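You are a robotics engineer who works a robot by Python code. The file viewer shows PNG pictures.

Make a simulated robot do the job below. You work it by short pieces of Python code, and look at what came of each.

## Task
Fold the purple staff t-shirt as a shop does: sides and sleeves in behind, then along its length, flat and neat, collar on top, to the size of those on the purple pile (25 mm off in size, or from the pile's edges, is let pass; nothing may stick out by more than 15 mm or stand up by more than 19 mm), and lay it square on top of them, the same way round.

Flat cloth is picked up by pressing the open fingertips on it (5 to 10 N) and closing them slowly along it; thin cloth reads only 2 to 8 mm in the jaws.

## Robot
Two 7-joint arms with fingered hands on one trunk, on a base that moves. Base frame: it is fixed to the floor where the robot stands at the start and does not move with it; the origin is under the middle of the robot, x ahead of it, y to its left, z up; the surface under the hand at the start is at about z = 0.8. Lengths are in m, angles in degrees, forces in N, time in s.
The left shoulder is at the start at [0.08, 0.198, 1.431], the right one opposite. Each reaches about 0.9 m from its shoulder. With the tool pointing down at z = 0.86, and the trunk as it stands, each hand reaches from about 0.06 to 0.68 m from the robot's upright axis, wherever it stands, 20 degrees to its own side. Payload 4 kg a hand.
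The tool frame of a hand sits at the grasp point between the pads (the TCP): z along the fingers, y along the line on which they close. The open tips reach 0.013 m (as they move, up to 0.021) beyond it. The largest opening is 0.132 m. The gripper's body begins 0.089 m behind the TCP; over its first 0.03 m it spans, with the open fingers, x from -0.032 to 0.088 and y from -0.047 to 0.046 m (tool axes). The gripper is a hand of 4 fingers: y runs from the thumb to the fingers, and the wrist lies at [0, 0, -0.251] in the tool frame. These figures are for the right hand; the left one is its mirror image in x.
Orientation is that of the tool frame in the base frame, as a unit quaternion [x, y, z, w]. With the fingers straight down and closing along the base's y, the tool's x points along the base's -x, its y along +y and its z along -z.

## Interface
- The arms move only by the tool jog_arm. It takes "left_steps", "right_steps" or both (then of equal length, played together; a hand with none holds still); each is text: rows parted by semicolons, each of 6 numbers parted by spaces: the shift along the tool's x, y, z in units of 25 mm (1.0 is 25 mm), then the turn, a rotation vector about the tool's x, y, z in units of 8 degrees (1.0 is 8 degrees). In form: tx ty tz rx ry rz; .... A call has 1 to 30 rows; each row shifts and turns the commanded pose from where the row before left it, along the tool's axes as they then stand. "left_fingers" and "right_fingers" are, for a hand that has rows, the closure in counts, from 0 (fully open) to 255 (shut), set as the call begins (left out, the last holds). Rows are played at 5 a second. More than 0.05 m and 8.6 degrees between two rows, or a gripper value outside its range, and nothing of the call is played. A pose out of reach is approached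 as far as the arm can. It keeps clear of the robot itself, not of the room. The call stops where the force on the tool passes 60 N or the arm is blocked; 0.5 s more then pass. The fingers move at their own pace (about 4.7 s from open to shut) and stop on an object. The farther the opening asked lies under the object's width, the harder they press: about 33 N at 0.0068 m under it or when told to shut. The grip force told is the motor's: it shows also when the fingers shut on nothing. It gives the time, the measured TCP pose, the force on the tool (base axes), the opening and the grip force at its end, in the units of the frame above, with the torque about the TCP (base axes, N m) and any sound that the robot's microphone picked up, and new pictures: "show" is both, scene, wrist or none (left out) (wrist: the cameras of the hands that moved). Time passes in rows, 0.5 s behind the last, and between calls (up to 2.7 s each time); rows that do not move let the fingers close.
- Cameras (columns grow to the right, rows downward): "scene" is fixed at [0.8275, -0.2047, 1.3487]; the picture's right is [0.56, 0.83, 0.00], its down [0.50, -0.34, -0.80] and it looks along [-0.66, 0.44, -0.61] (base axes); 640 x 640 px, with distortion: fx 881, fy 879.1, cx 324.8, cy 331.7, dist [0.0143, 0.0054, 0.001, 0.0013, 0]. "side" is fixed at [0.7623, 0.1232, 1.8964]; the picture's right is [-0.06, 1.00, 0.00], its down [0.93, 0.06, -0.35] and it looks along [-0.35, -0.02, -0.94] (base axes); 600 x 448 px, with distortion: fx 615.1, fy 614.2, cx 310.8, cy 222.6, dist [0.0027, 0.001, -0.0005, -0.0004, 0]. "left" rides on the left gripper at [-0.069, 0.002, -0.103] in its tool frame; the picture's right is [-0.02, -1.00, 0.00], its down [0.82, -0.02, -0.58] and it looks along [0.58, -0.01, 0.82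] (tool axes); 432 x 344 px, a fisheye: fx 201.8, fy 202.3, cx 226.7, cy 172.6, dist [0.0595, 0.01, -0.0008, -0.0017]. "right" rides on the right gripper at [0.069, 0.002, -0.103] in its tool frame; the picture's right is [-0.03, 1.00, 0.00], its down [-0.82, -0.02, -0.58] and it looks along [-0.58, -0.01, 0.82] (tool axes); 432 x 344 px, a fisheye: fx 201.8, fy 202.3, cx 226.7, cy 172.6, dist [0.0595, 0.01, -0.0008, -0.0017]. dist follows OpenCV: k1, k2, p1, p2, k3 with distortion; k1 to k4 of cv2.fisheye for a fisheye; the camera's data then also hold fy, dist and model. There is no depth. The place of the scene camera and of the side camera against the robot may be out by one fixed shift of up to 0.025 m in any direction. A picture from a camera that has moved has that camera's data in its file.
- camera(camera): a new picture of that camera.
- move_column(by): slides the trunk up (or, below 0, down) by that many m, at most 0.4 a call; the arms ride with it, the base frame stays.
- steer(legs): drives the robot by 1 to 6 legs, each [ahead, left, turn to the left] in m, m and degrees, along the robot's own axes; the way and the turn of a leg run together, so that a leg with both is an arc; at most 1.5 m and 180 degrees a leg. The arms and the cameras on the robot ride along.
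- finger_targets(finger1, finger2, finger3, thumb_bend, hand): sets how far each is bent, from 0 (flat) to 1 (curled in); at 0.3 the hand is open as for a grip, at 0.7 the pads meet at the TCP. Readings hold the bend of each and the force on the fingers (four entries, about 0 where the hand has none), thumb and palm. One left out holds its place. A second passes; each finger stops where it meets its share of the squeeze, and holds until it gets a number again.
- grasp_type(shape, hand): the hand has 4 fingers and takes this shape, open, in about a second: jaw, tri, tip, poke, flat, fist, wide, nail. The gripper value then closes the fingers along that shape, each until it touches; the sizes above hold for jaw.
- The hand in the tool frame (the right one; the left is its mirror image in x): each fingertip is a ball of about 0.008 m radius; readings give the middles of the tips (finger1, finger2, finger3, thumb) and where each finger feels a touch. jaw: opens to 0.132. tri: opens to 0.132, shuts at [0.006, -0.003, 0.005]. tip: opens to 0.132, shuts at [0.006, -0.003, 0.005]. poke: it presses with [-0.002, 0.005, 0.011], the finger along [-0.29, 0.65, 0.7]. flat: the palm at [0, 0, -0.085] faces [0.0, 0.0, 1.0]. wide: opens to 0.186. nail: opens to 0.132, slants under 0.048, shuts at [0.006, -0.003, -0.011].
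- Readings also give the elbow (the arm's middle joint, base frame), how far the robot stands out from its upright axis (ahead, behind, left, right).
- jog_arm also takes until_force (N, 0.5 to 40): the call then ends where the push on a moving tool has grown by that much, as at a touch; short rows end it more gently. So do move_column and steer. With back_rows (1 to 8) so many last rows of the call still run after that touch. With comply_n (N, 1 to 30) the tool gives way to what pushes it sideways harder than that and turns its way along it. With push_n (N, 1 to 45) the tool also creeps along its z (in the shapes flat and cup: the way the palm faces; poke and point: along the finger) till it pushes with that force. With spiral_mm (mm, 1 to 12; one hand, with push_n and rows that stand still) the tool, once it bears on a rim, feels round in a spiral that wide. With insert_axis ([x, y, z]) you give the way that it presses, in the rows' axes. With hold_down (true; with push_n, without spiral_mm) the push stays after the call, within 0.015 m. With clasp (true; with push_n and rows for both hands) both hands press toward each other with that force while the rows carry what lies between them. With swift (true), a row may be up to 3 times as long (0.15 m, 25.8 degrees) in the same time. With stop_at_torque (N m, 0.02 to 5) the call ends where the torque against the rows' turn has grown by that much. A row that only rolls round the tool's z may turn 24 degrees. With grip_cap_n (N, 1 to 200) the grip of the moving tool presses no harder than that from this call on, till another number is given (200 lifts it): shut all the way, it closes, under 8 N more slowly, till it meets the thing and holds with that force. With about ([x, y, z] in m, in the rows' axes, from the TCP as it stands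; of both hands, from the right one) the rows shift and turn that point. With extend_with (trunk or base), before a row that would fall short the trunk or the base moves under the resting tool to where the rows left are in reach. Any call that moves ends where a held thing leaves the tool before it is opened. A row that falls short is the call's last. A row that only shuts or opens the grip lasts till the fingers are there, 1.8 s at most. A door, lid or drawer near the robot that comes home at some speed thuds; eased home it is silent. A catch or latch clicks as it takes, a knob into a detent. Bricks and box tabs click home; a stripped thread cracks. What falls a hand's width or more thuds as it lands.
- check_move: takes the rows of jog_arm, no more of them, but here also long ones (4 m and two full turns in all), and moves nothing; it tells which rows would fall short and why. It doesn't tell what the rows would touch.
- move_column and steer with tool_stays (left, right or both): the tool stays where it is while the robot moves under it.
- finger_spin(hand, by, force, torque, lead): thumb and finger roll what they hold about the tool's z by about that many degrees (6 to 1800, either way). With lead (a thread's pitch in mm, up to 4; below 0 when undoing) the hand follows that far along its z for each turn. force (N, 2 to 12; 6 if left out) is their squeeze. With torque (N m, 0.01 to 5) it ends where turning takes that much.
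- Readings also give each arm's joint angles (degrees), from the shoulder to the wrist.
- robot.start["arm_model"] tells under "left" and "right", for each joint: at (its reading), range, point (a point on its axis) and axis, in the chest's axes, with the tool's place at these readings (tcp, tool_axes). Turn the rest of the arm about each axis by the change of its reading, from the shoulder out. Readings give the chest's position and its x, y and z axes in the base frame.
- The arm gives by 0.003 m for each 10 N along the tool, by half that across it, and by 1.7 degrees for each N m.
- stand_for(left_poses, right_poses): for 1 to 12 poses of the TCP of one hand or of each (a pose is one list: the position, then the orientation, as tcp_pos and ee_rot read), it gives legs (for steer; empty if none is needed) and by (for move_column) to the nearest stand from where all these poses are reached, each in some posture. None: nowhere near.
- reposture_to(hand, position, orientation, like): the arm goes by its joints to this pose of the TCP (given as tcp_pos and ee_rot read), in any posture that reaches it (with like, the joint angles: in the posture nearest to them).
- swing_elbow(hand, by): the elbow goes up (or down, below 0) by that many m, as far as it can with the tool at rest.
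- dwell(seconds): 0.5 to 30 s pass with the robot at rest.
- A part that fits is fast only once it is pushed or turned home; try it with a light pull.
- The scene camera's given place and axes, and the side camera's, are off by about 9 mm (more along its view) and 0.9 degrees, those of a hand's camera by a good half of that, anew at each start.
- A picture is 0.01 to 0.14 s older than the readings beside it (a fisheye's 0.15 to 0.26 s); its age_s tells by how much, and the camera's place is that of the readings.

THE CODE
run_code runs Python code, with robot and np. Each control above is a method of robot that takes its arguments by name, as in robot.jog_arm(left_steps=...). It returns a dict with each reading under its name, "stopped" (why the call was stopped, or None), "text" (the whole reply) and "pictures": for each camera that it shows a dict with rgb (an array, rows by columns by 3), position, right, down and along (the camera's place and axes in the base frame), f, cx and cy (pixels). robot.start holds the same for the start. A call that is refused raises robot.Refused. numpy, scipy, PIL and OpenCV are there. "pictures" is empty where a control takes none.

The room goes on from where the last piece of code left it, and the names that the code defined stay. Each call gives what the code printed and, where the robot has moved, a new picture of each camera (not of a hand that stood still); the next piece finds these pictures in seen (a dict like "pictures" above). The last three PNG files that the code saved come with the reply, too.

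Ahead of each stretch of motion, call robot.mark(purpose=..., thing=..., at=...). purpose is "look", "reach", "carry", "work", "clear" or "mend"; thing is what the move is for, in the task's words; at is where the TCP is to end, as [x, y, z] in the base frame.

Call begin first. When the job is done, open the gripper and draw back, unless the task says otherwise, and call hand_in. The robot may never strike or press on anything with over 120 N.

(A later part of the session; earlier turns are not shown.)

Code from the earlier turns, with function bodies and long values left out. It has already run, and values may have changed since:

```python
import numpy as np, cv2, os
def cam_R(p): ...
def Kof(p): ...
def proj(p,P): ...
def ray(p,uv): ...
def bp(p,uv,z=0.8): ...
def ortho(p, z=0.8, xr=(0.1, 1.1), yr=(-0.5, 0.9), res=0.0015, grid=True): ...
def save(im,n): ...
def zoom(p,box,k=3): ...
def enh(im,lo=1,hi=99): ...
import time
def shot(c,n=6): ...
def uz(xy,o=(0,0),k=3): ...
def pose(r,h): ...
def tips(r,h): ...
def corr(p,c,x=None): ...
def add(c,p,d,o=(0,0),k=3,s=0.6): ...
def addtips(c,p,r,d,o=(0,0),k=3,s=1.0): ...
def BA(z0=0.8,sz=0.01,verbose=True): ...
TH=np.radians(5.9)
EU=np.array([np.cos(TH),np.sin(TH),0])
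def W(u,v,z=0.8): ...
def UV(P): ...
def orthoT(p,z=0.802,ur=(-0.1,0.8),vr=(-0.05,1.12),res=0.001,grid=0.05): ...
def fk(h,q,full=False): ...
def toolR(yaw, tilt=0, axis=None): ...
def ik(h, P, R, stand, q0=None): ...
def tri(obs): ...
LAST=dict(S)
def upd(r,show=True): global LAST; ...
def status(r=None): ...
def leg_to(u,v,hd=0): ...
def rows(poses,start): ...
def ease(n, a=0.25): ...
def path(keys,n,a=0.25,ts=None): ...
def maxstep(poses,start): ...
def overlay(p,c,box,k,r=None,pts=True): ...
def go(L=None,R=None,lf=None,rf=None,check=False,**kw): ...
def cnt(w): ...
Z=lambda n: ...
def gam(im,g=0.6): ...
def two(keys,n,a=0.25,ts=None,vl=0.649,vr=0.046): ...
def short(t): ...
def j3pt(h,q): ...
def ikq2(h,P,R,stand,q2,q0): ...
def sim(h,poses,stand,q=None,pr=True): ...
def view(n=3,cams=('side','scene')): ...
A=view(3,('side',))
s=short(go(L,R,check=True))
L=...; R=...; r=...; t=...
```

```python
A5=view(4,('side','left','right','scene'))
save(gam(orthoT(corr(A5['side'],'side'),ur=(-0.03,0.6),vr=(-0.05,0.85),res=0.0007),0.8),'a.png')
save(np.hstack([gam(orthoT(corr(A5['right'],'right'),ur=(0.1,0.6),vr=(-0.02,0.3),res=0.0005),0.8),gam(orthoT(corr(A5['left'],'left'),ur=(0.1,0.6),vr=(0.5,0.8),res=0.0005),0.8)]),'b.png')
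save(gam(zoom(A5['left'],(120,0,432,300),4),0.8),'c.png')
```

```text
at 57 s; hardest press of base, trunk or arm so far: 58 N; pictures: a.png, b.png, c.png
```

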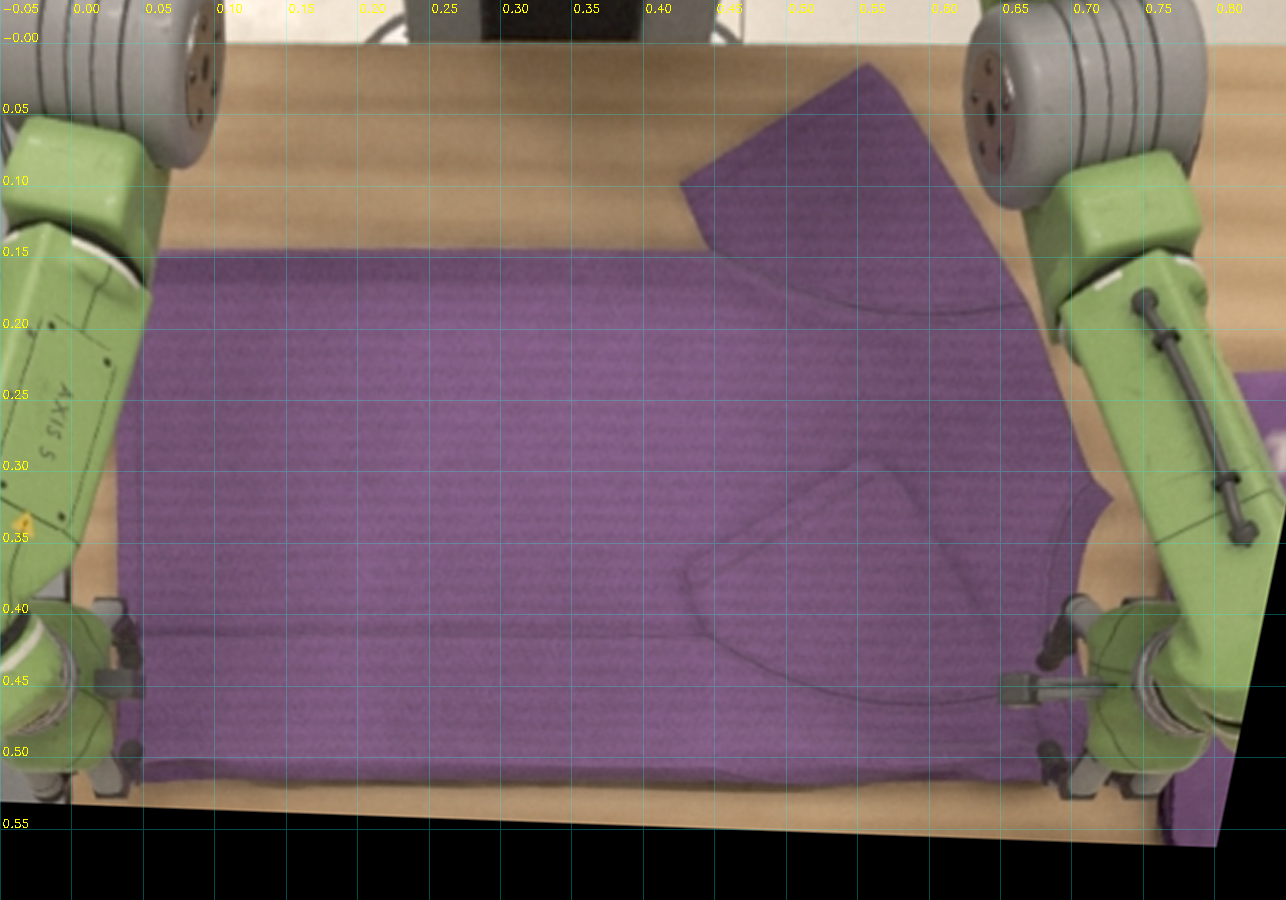

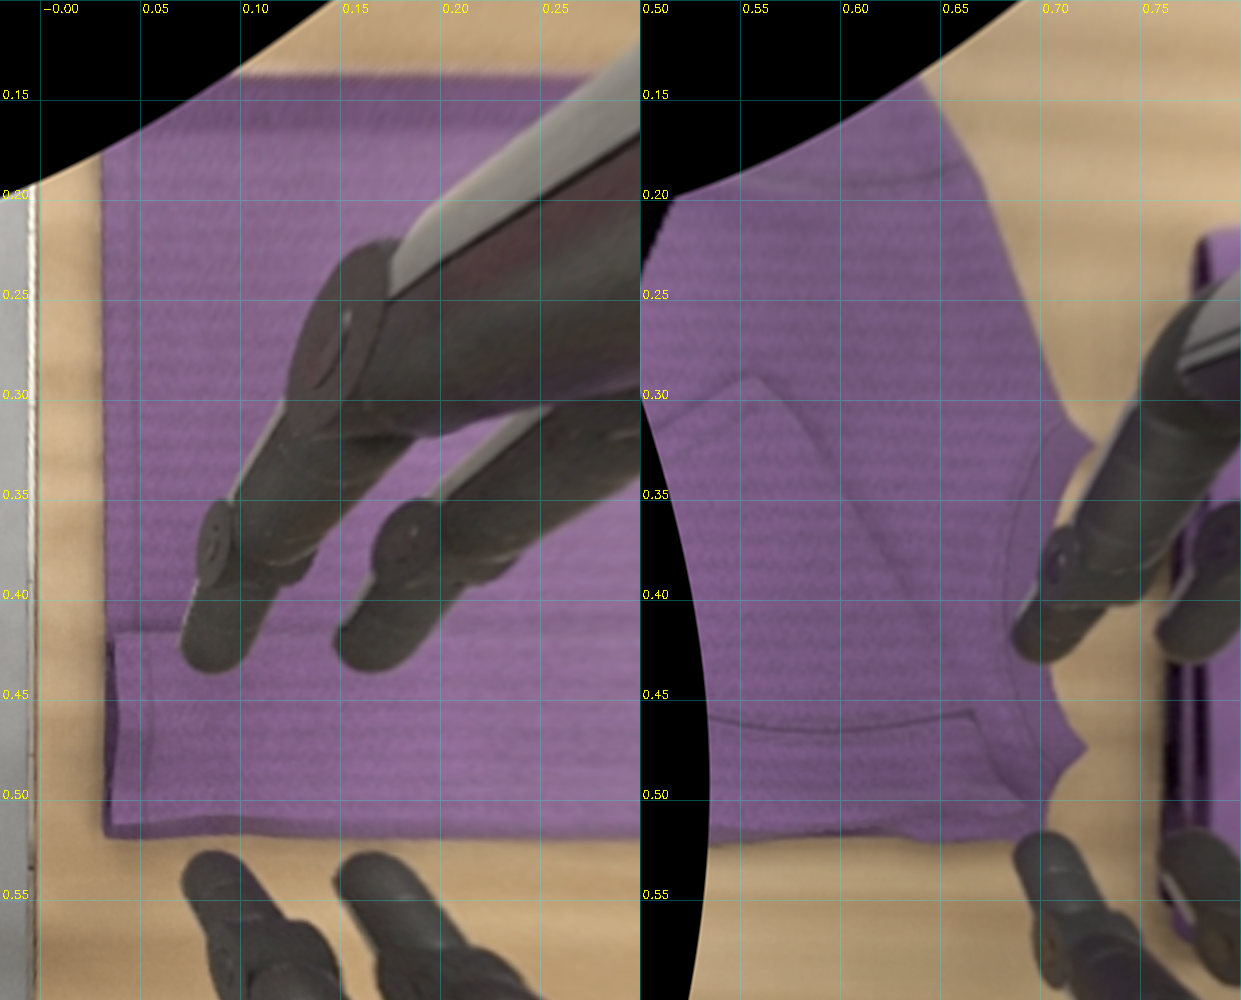

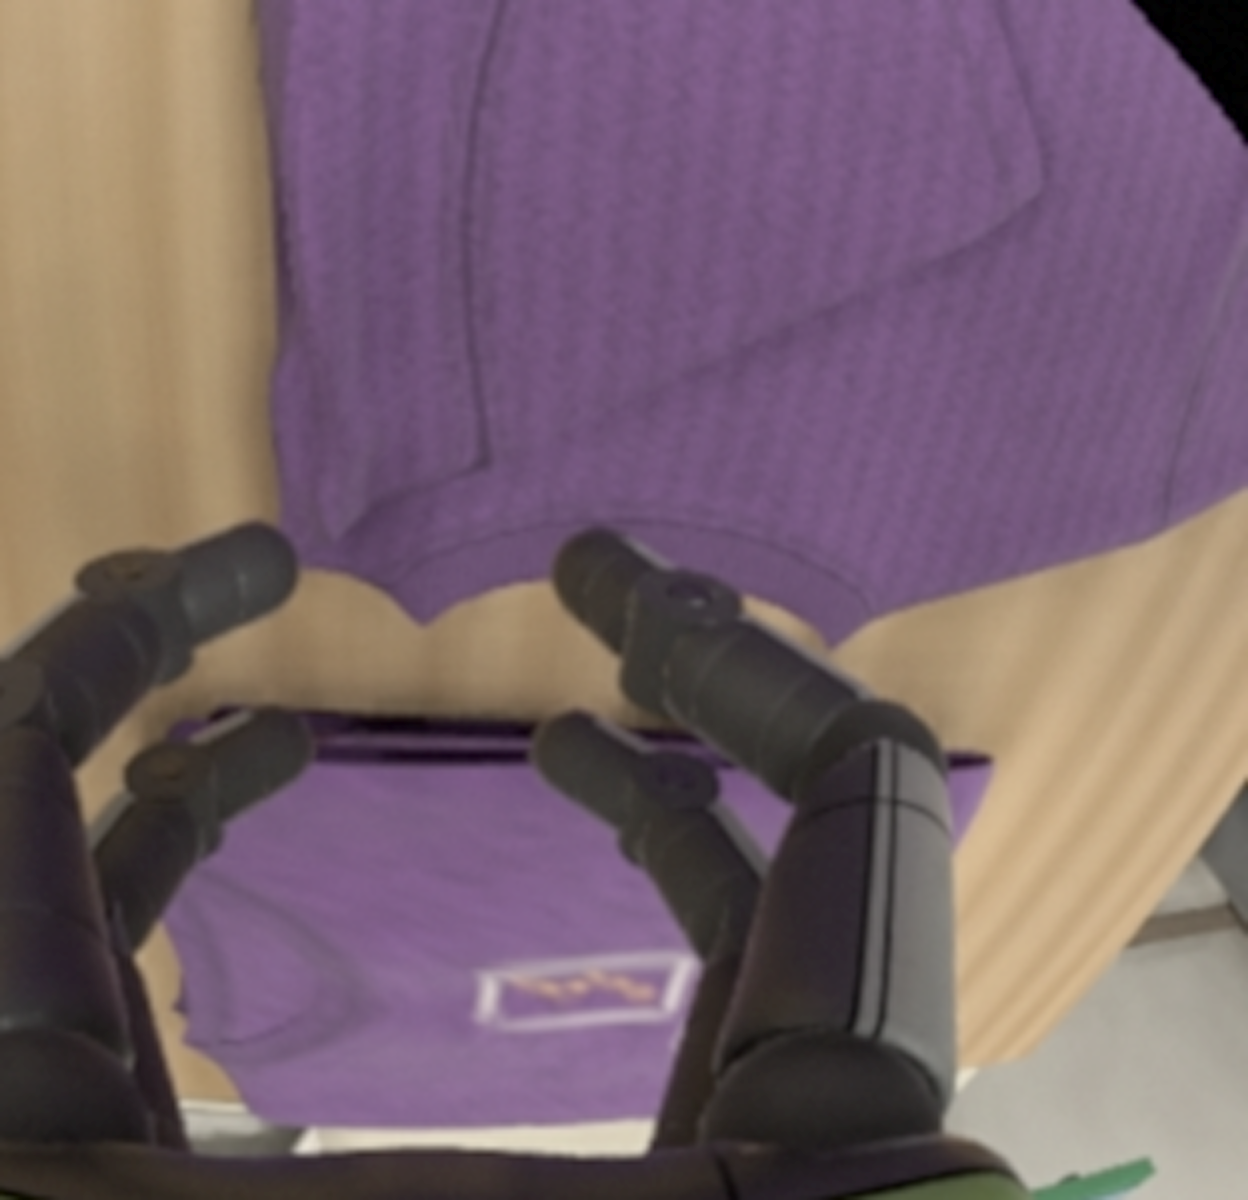

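```python
robot.mark(purpose='reach',thing='purple staff t-shirt',at=W(0.062,0.549,0.816).tolist())
t=time.time(); r=upd(robot.steer(legs=[leg_to(-0.235,0.352)]))
def stand_now():
    b=LAST['robot x, y, heading']; s=UV([b[0],b[1],0]); return (s[0],s[1],b[2]-np.degrees(TH),LAST['chest position'][2])
L=path([pose(LAST,'left'),(W(0.13,0.575,0.905),toolR(-90)),(W(0.062,0.549,0.86),toolR(-90))],11,0.3)
R=path([pose(LAST,'right'),(W(0.21,0.058,0.905),toolR(90)),(W(0.174,0.061,0.86),toolR(90))],11,0.3)
s=short(go(L,R,check=True)); print(s); sim('left',L,stand_now()); sim('right',R,stand_now()); print(time.time()-t)
```

```text
t 58.8 stopped None
  left uvz [0.334  0.6607 0.9286] F [-0.5, 1.0, 0.2] w 0.0417 gf 0.1 ff [0.0, 0.1, 0.0, 0.0, 0.0, 0.0] q [13, 12, 48, 49, 55, -141, 42]
  right uvz [0.3331 0.0524 0.9273] F [-0.7, 0.3, 1.5] w 0.0408 gf 0.0 ff [0.0, 0.0, 0.0, 0.0, 0.1, 0.0] q [12, 7, 64, 33, 133, 130, -59]
  base [-0.235  0.35 ] -0.2 chest z 1.3276
every row is in reach
   left 0 [13, 10, 50, 50, 56, -142, 43] 0.0 0.0 [ 0.107  0.204 -0.165]
   left 3 [11, -16, 66, 63, 62, -150, 51] 0.0 0.0 [ 0.033  0.189 -0.161]
   left 7 [5, -47, 68, 91, 59, -146, 54] 0.0 0.0 [-0.043  0.187 -0.115]
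   left 10 [1, -53, 57, 102, 50, -135, 50] 0.0 0.0 [-0.054  0.195 -0.102]
   right 0 [11, 5, 65, 34, 133, 131, -59] 0.0 0.0 [ 0.094 -0.201 -0.167]
   right 3 [13, -12, 76, 42, 130, 135, -63] 0.0 0.0 [ 0.044 -0.19  -0.164]
   right 7 [14, -32, 81, 56, 131, 133, -63] 0.0 0.0 [-0.007 -0.176 -0.142]
   right 10 [15, -36, 76, 61, 135, 126, -60] 0.0 0.0 [-0.017 -0.172 -0.135]
2.6119823455810547
at 59 s; hardest press of base, trunk or arm so far: 58 N; pictures: scene, right, left, side
```

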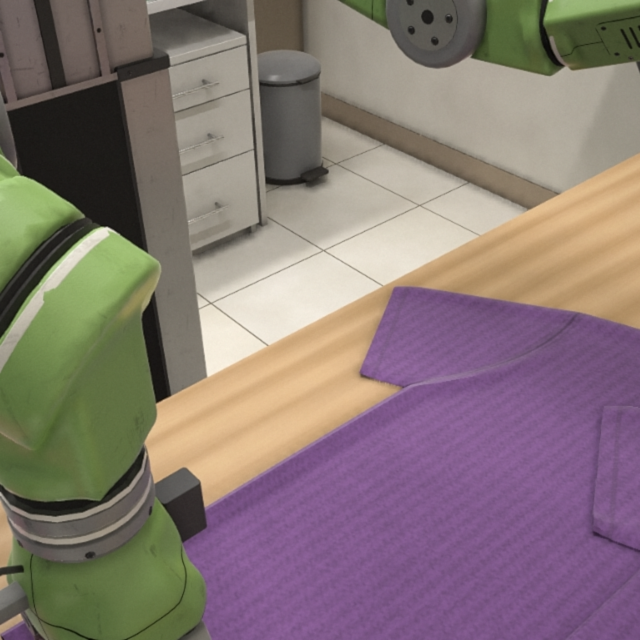

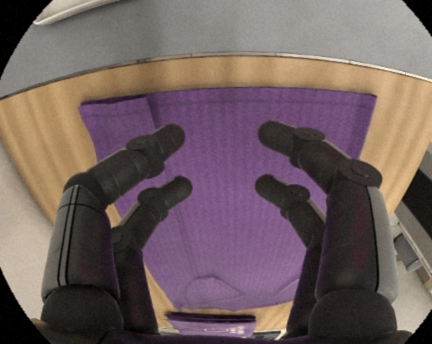

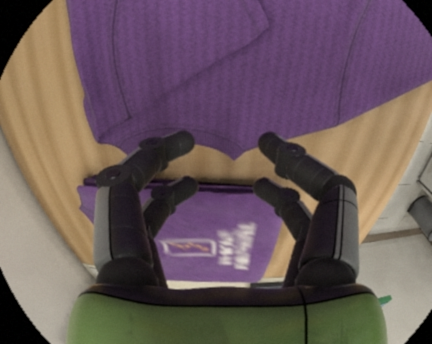

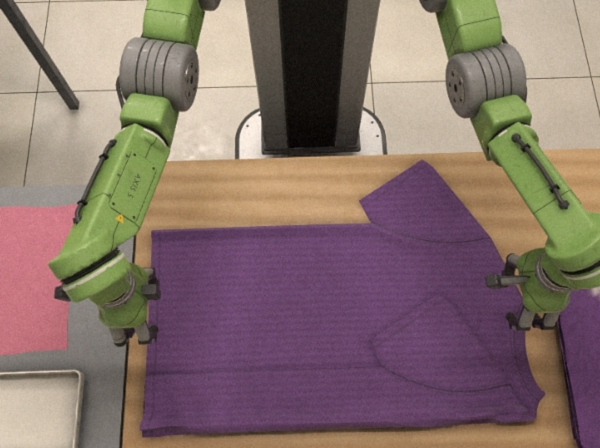

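```python
A6=view(4,('side','left','right'))
for su,cz in[(-0.235,1.328),(-0.235,1.43),(-0.29,1.328),(-0.29,1.28)]:
    st=(su,0.35,0,cz); print(su,cz)
    ps=path([(W(0.33,0.66,0.93),toolR(-90)),(W(0.062,0.549,0.816),toolR(-90))],6); q=sim('left',ps,st,pr=False); print('   L pinch',q.round(),j3pt('left',q).round(3))
    q,ep,er=ik('left',W(0.43,0.549,0.83),toolR(-90,0),st,q); print('   L rel',q.round(),round(ep,1))
    q,ep,er=ik('left',W(0.43,0.549,0.83),toolR(-90,-12),st,q); print('   L rel-12',q.round(),round(ep,1))
    ps=path([(W(0.33,0.05,0.93),toolR(90)),(W(0.174,0.061,0.816),toolR(90))],6); q=sim('right',ps,st,pr=False); print('   R pinch',q.round(),j3pt('right',q).round(3))
save(gam(orthoT(corr(A6['side'],'side'),z=0.803,ur=(-0.03,0.6),vr=(-0.05,0.85),res=0.0007),0.8),'a.png')
save(np.hstack([gam(orthoT(corr(A6['right'],'right'),z=0.804,ur=(0.1,0.6),vr=(-0.02,0.3),res=0.0005),0.8),gam(orthoT(corr(A6['left'],'left'),z=0.803,ur=(0.1,0.6),vr=(0.5,0.8),res=0.0005),0.8)]),'b.png')
save(orthoT(corr(A6['left'],'left'),z=0.835,ur=(0.2,0.65),vr=(0.7,1.1),res=0.0005),'c.png')
```

```text
-0.235 1.328
   L pinch [   0.  -48.   48.  100.   44. -125.   43.] [-0.046  0.196 -0.113]
   L rel [   0.   51.    3.   30.   31. -100.   31.] 0.0
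   L rel-12 [   0.   31.   12.   52.   31. -100.   31.] 0.0
   R pinch [ 15. -33.  68.  61. 140. 118. -55.] [-0.009 -0.174 -0.141]
-0.235 1.43
   L pinch [   0.  -39.   35.   89.   32. -103.   31.] [-0.027  0.196 -0.13 ]
   L rel [  0.  58. -12.  19.  19. -69.  19.] 14.6
   L rel-12 [  0.  47.  -8.  33.  19. -70.  19.] 0.0
   R pinch [ 15. -23.  52.  54. 150.  99. -46.] [ 0.015 -0.18  -0.154]
-0.29 1.328
   L pinch [   0.  -38.   49.   90.   46. -128.   45.] [-0.023  0.197 -0.133]
   L rel [  0.  68. -12.  19.  23. -81.  23.] 14.8
   L rel-12 [  0.  57.  -8.  32.  24. -83.  24.] 0.0
   R pinch [ 13. -19.  62.  52. 140. 118. -53.] [ 0.027 -0.186 -0.159]
-0.29 1.28
   L pinch [   0.  -42.   60.   91.   53. -139.   53.] [-0.034  0.196 -0.124]
   L rel [  0.  72. -12.  19.  26. -90.  26.] 8.5
   L rel-12 [  0.  52.  -3.  45.  30. -98.  30.] 0.0
   R pinch [ 13. -22.  71.  52. 135. 127. -58.] [ 0.019 -0.184 -0.156]
at 59 s; hardest press of base, trunk or arm so far: 58 N; pictures: a.png, b.png, c.png
```

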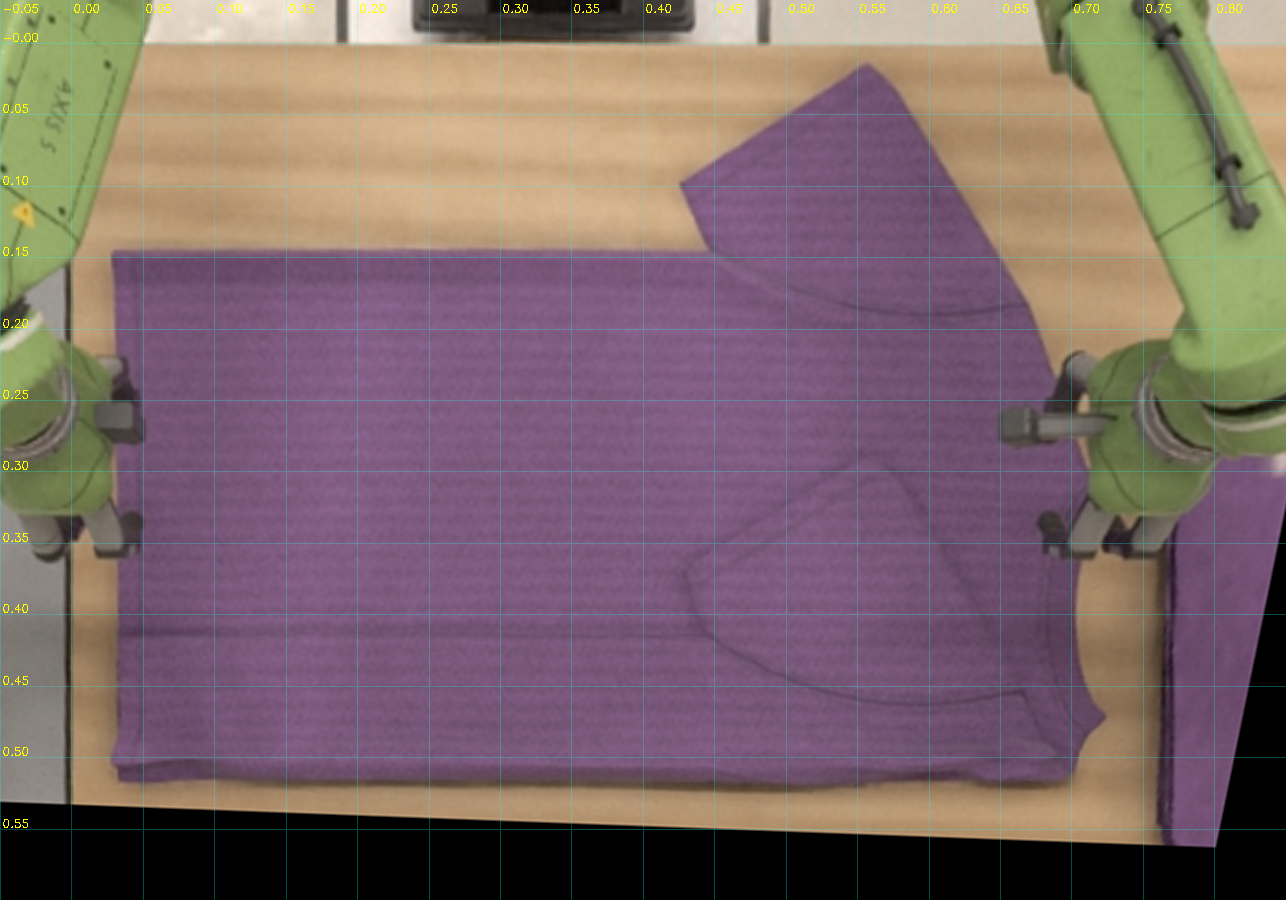

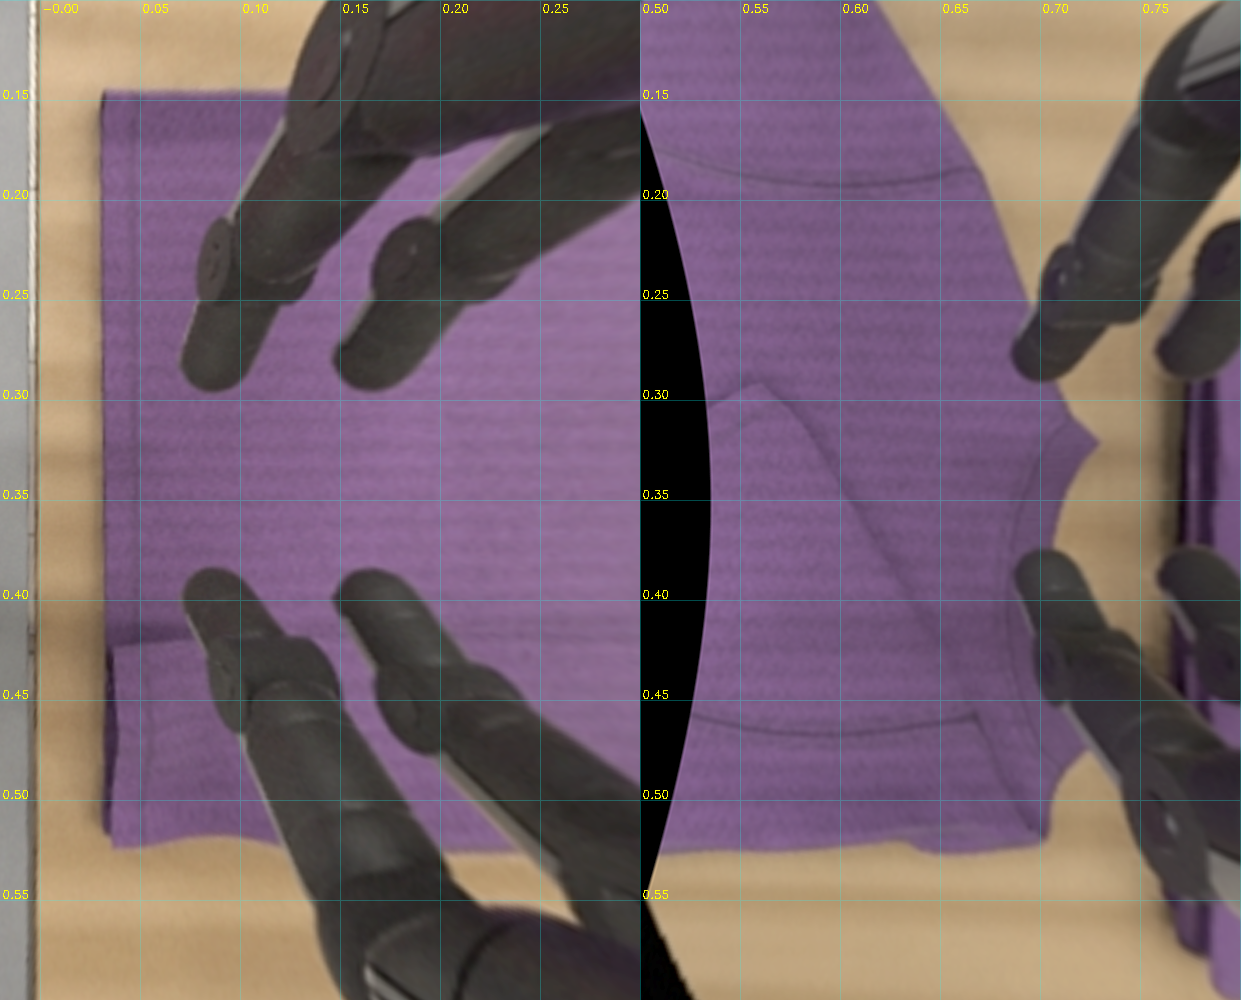

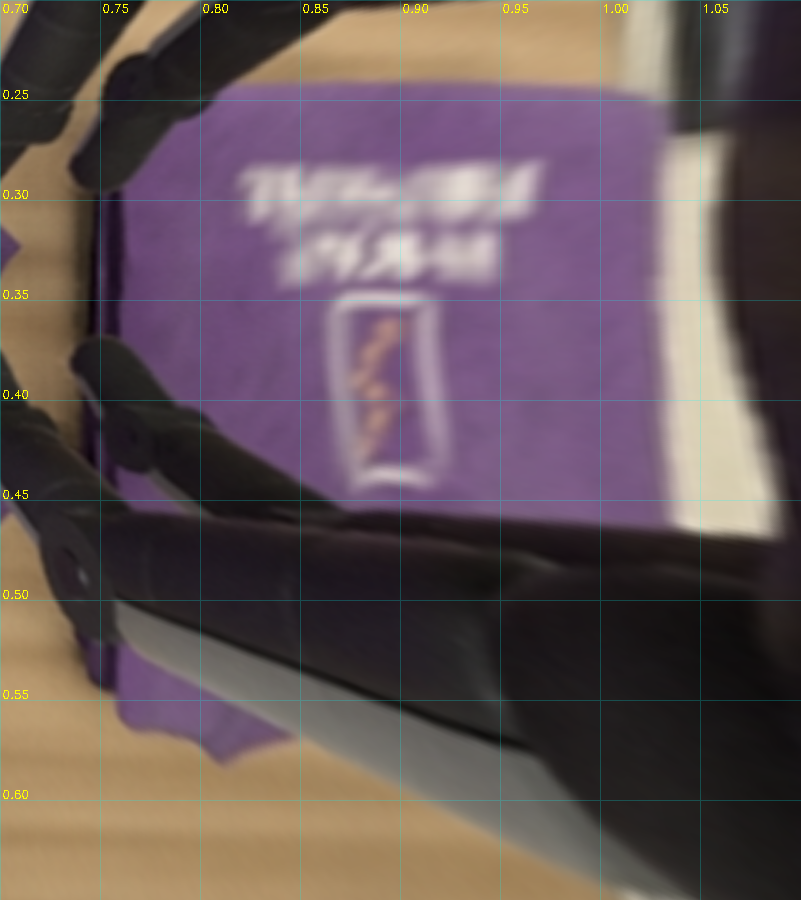

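```python
t=time.time(); r=upd(robot.move_column(by=0.07))
L=path([pose(LAST,'left'),(W(0.14,0.578,0.915),toolR(-90)),(W(0.062,0.550,0.835),toolR(-90))],13,0.35)
R=path([pose(LAST,'right'),(W(0.215,0.057,0.915),toolR(90)),(W(0.177,0.059,0.835),toolR(90))],13,0.35)
s=short(go(L,R,check=True)); print(s)
if s.startswith('every'):
    r=go(L,R,lf=cnt(0.036),rf=cnt(0.036)); print(j3pt('left',LAST['left_joint angles']),j3pt('right',LAST['right_joint angles']))
    A7=view(3,('left','right'))
    def tipmarks(im,ur,vr,res,hs=('left','right')):
        for h in hs:
            for P in UV(tips(LAST,h)): cv2.circle(im,(int((P[1]-vr[0])/res),int((P[0]-ur[0])/res)),int(0.008/res),(255,0,0),1)
        return im
    a=tipmarks(gam(orthoT(corr(A7['right'],'right'),z=0.804,ur=(0.08,0.33),vr=(-0.02,0.18),res=0.0003),0.8),(0.08,0.33),(-0.02,0.18),0.0003)
    b=tipmarks(gam(orthoT(corr(A7['left'],'left'),z=0.803,ur=(-0.03,0.22),vr=(0.45,0.7),res=0.0003),0.8),(-0.03,0.22),(0.45,0.7),0.0003)
    save(np.hstack([a[:830],b[:830]]),'a.png')
print(time.time()-t)
```

```text
t 60.2 stopped None
  left uvz [0.3347 0.6606 0.9976] F [-1.3, 0.5, 0.0] w 0.0417 gf 0.0 ff [0.0, 0.0, 0.1, 0.0, 0.1, 0.0] q [13, 12, 49, 48, 55, -141, 42]
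  right uvz [0.334  0.0523 0.9963] F [1.7, 0.3, 0.3] w 0.0408 gf 0.1 ff [0.1, 0.0, 0.0, 0.0, 0.0, 0.0] q [12, 7, 65, 32, 133, 130, -59]
  base [-0.235  0.35 ] -0.2 chest z 1.3971
every row is in reach
t 63.1 stopped None
  left uvz [0.0617 0.55   0.8353] F [0.6, 1.0, -1.5] w 0.0357 gf 0.0 ff [0.1, 0.0, 0.0, 0.0, 0.0, 0.0] q [0, -47, 46, 94, 37, -112, 37]
  right uvz [0.1768 0.0588 0.836 ] F [0.9, -1.1, 1.1] w 0.0357 gf 0.0 ff [0.0, 0.0, 0.0, 0.0, 0.0, 0.1] q [16, -29, 62, 57, 145, 109, -51]
  base [-0.235  0.35 ] -0.2 chest z 1.3945
[-0.04393037  0.1966052  -0.11435044] [ 0.00046688 -0.17539006 -0.14667339]
5.805388689041138
at 63 s; hardest press of base, trunk or arm so far: 58 N; pictures: scene, right, left, side, a.png
```

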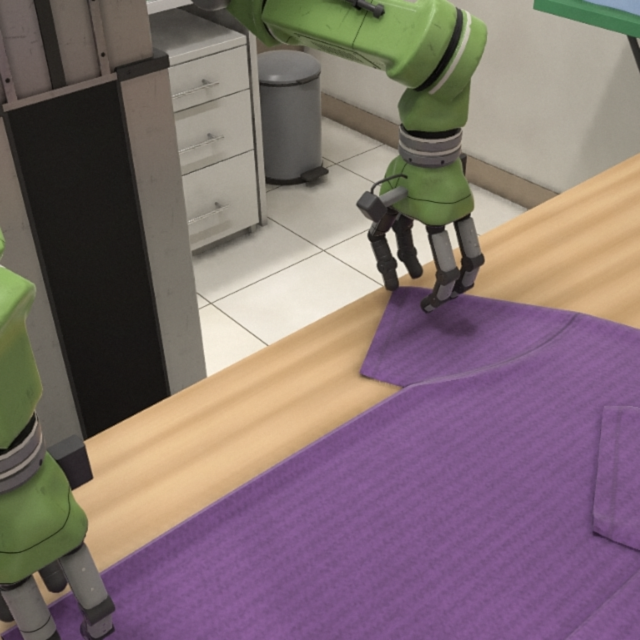

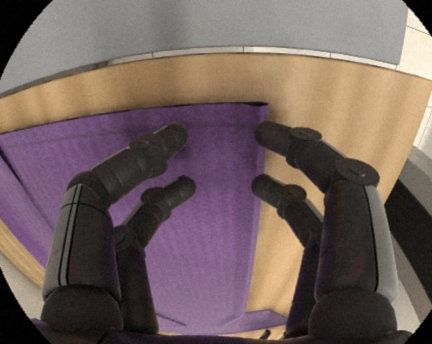

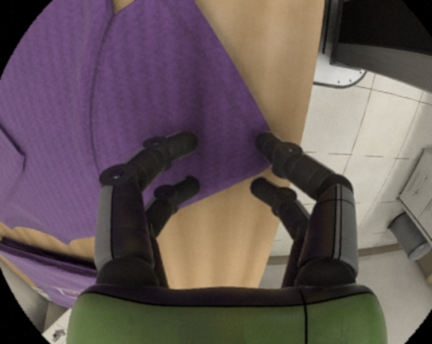

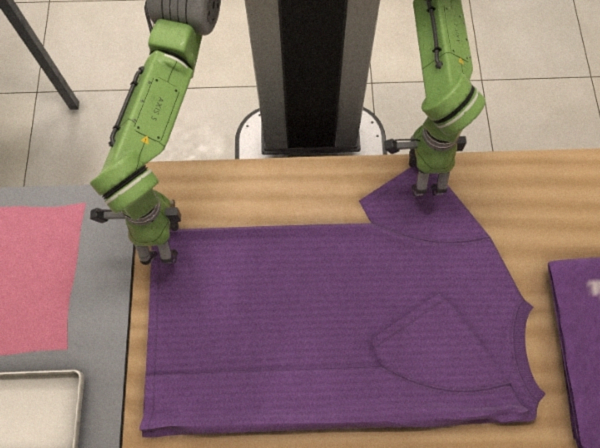

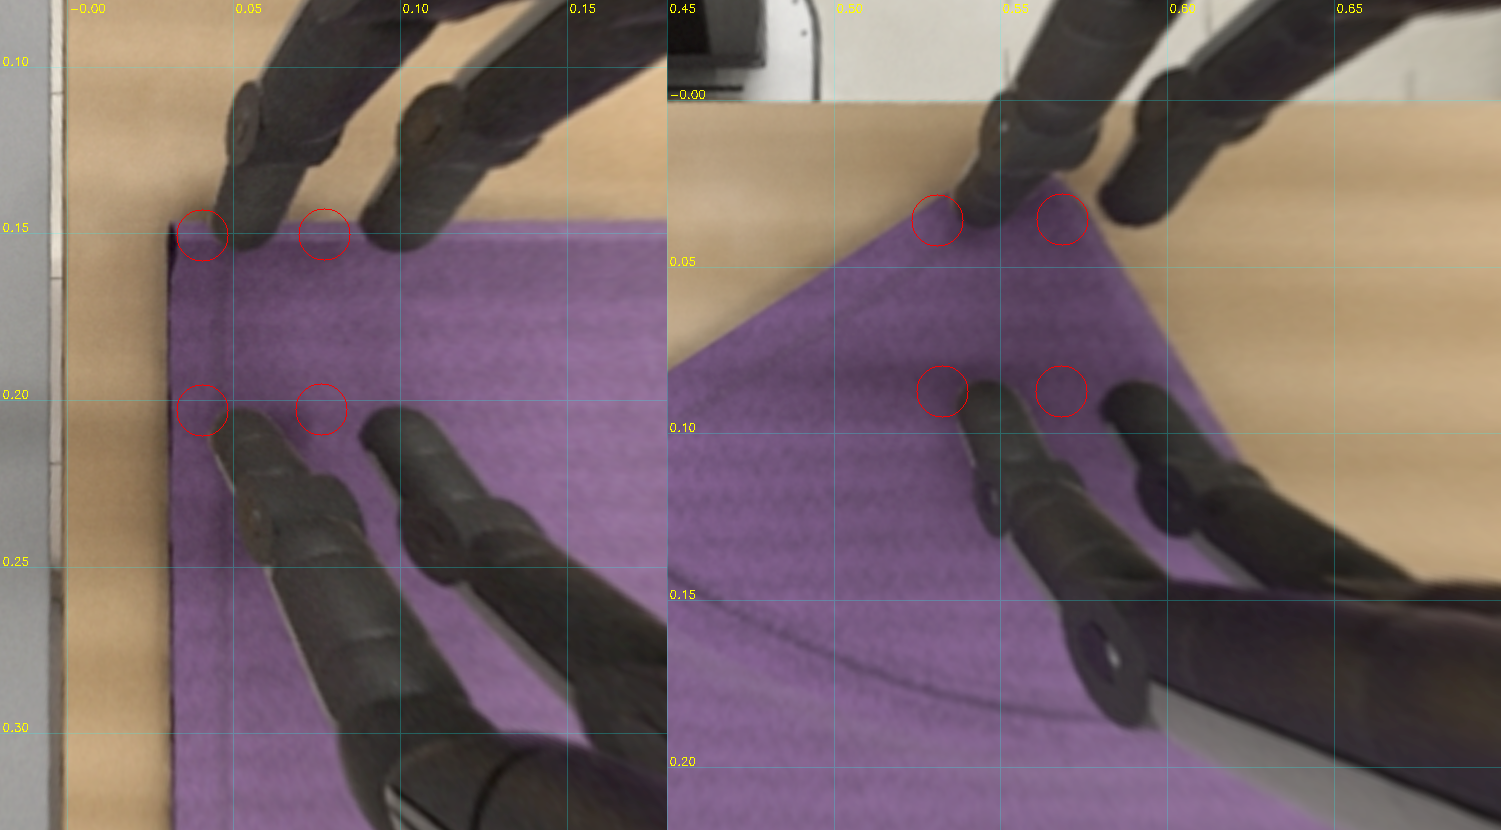

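```python
robot.mark(purpose='reach',thing='purple staff t-shirt',at=W(0.082,0.551,0.816).tolist())
t=time.time()
L=path([pose(LAST,'left'),(W(0.064,0.551,0.817),toolR(-90))],3,0.4); R=path([pose(LAST,'right'),(W(0.177,0.061,0.817),toolR(90))],3,0.4)
r=go(L,R)
r=upd(robot.jog_arm(left_steps=Z(5),right_steps=Z(5),push_n=8))
def shiftrows(h,d,n,pad):
    v=pose(LAST,h)[1].inv().apply(d)/0.025/n
    return '; '.join(['%.4f %.4f 0 0 0 0'%(v[0],v[1])]*n+['0 0 0 0 0 0']*pad)
r=upd(robot.jog_arm(left_steps=shiftrows('left',0.018*EU,6,2),right_steps=shiftrows('right',0.018*EU,6,2),push_n=8,left_fingers=255,right_fingers=255,show='wrist'))
print(LAST['left_fingertips'],LAST['right_fingertips'],time.time()-t)
B=r['pictures']; save(np.hstack([gam(zoom(B['left'],(160,90,280,230),6)),gam(zoom(B['right'],(160,90,280,230),6))]),'a.png')
```

```text
t 64.0 stopped None
  left uvz [0.0651 0.551  0.817 ] F [-1.1, 0.0, 1.6] w 0.0357 gf 0.0 ff [0.0, 0.0, 0.1, 0.1, 0.0, 0.0] q [1, -45, 43, 91, 35, -109, 34]
  right uvz [0.1768 0.0605 0.8168] F [0.3, 0.7, 1.8] w 0.0357 gf 0.2 ff [0.0, 0.0, 0.0, 0.0, 0.0, 0.0] q [15, -27, 58, 56, 146, 106, -49]
  base [-0.235  0.35 ] -0.2 chest z 1.3945
t 65.6 stopped None
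  left uvz [0.0648 0.5509 0.8156] F [-1.5, -0.7, 7.8] w 0.0373 gf 0.0 ff [0.0, 0.1, 0.1, 0.0, 0.0, 0.0] q [0, -44, 43, 91, 35, -108, 34]
  right uvz [0.1769 0.0607 0.8156] F [-0.3, 1.1, 6.8] w 0.036 gf 0.1 ff [0.1, 0.0, 0.1, 0.0, 0.0, 0.0] q [15, -27, 58, 56, 147, 105, -49]
  base [-0.235  0.35 ] -0.2 chest z 1.3945
t 67.7 stopped None
  left uvz [0.0828 0.5508 0.8167] F [-2.5, 0.3, 7.8] w 0.0 gf 4.4 ff [0.1, 0.1, 0.1, 0.0, 0.1, 0.0] q [0, -41, 44, 88, 35, -110, 35]
  right uvz [0.1953 0.0605 0.8162] F [-0.5, 1.3, 9.2] w 0.0 gf 33.2 ff [0.0, 0.0, 0.0, 0.0, 0.0, 0.0] q [15, -22, 56, 53, 147, 105, -48]
  base [-0.235  0.35 ] -0.2 chest z 1.3945
[[-0.0174, 0.0056, 0.0062], [0.018, 0.0063, 0.0058], [0.017, -0.0095, 0.0056], [-0.0187, -0.0108, 0.0067]] [[0.0176, 0.0112, 0.0062], [-0.0173, 0.0096, 0.006], [-0.0178, -0.0049, 0.0068], [0.0183, -0.0052, 0.0043]] 40.565722942352295
at 68 s; hardest press of base, trunk or arm so far: 58 N; pictures: scene, right, left, side, a.png
```

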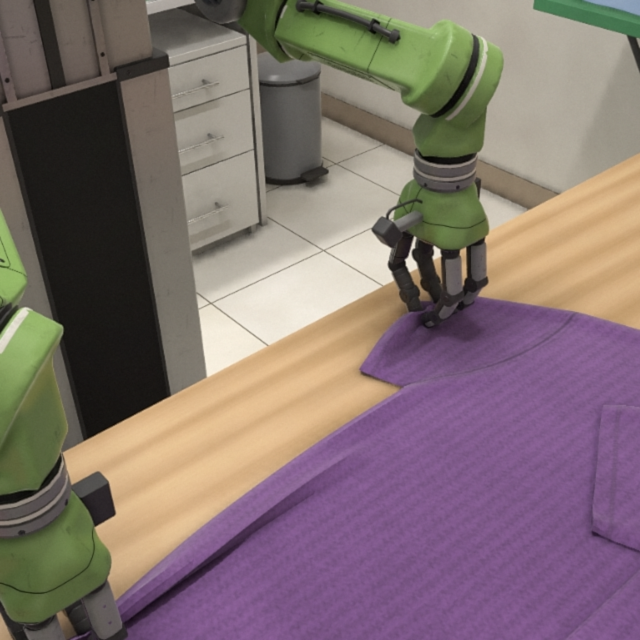

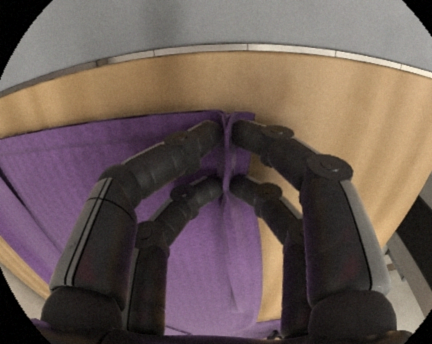

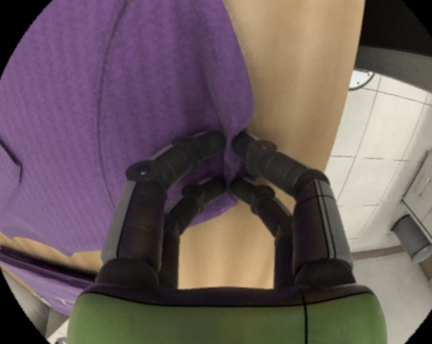

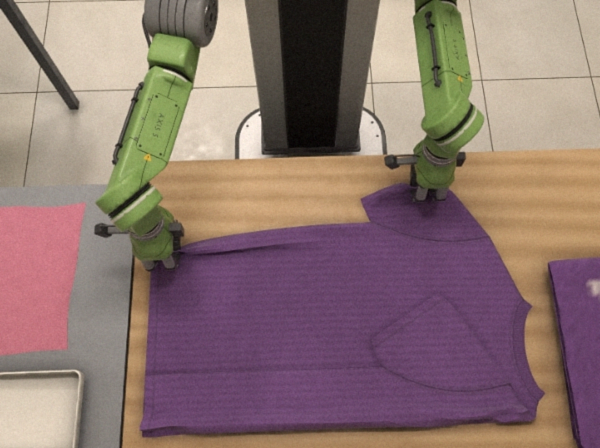

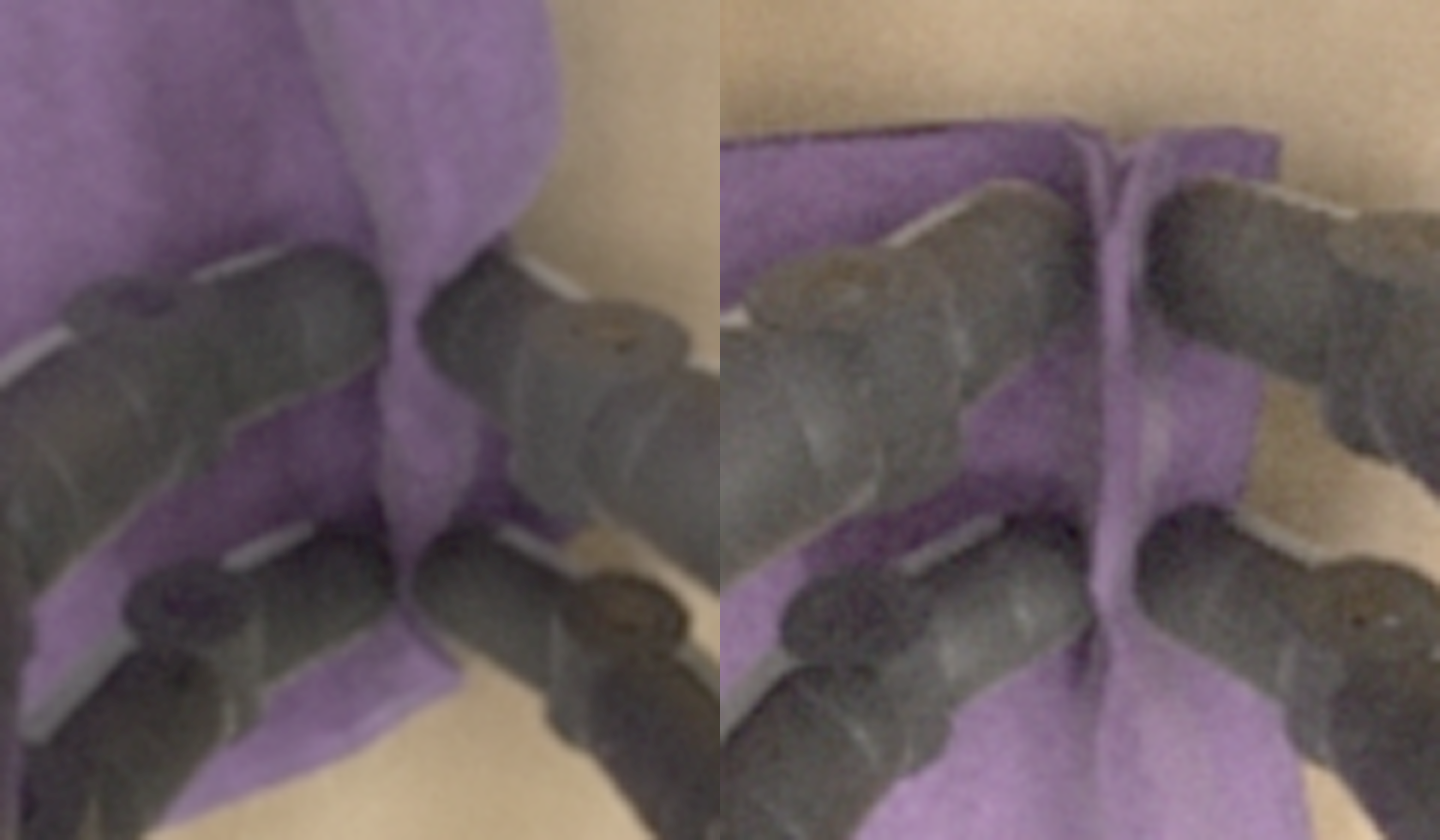

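```python
UF=0.249
def foldpath(h,v,yaw,r,uend,zend,n):
    p0=pose(LAST,h); u0=UV(p0[0])[0]
    ks=[p0,(W(UF-0.55*r,v,0.807+0.52*r+0.002),toolR(yaw)),(W(UF,v,0.807+0.93*r),toolR(yaw)),(W(UF+0.52*r,v,0.811+0.55*r+0.002),toolR(yaw)),(W(uend,v,zend),toolR(yaw))]
    return path(ks,n,0.2,ts=np.array([0,0.24,0.5,0.76,1]))
L=foldpath('left',0.5515,-90,0.170,0.397,0.830,20); R=foldpath('right',0.060,90,0.057,0.287,0.827,20)
print(np.c_[UV([p for p,_ in L])[:,[0,2]],UV([p for p,_ in R])[:,[0,2]]].round(3))
s=short(go(L,R,check=True)); print(s)
robot.mark(purpose='work',thing='purple staff t-shirt',at=L[-1][0].tolist())
if s.startswith('every'):
    t=time.time(); r=go(L,R); print(time.time()-t)
    A8=view(3,('side',))
    save(gam(orthoT(corr(A8['side'],'side'),z=0.806,ur=(0.15,0.6),vr=(-0.05,0.85),res=0.0007),0.8),'a.png')
```

```text
[[0.087 0.823 0.197 0.818]
 [0.096 0.834 0.199 0.821]
 [0.109 0.85  0.203 0.825]
 [0.127 0.869 0.209 0.831]
 [0.145 0.888 0.214 0.836]
 [0.164 0.906 0.221 0.841]
 [0.185 0.926 0.227 0.847]
 [0.207 0.945 0.235 0.853]
 [0.228 0.959 0.242 0.858]
 [0.249 0.965 0.249 0.86 ]
 [0.27  0.96  0.256 0.859]
 [0.291 0.948 0.264 0.855]
 [0.311 0.931 0.271 0.851]
 [0.329 0.914 0.277 0.846]
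 [0.346 0.898 0.28  0.842]
 [0.362 0.881 0.283 0.838]
 [0.377 0.862 0.285 0.834]
 [0.387 0.847 0.287 0.831]
 [0.394 0.836 0.287 0.828]
 [0.397 0.83  0.287 0.827]]
every row is in reach
t 72.9 stopped None
  left uvz [0.3972 0.5514 0.8247] F [-0.6, -0.5, -0.6] w 0.0003 gf 32.6 ff [0.0, 0.1, 0.1, 0.0, 0.1, 0.1] q [0, 42, 9, 24, 27, -90, 26]
  right uvz [0.287  0.06   0.8236] F [0.2, -0.2, 3.7] w 0.0 gf 33.3 ff [0.0, 0.0, 0.0, 0.0, 0.0, 0.0] q [12, 1, 46, 39, 148, 103, -44]
  base [-0.235  0.35 ] -0.2 chest z 1.3945
51.6650652885437
at 73 s; hardest press of base, trunk or arm so far: 58 N; pictures: scene, right, left, side, a.png
```

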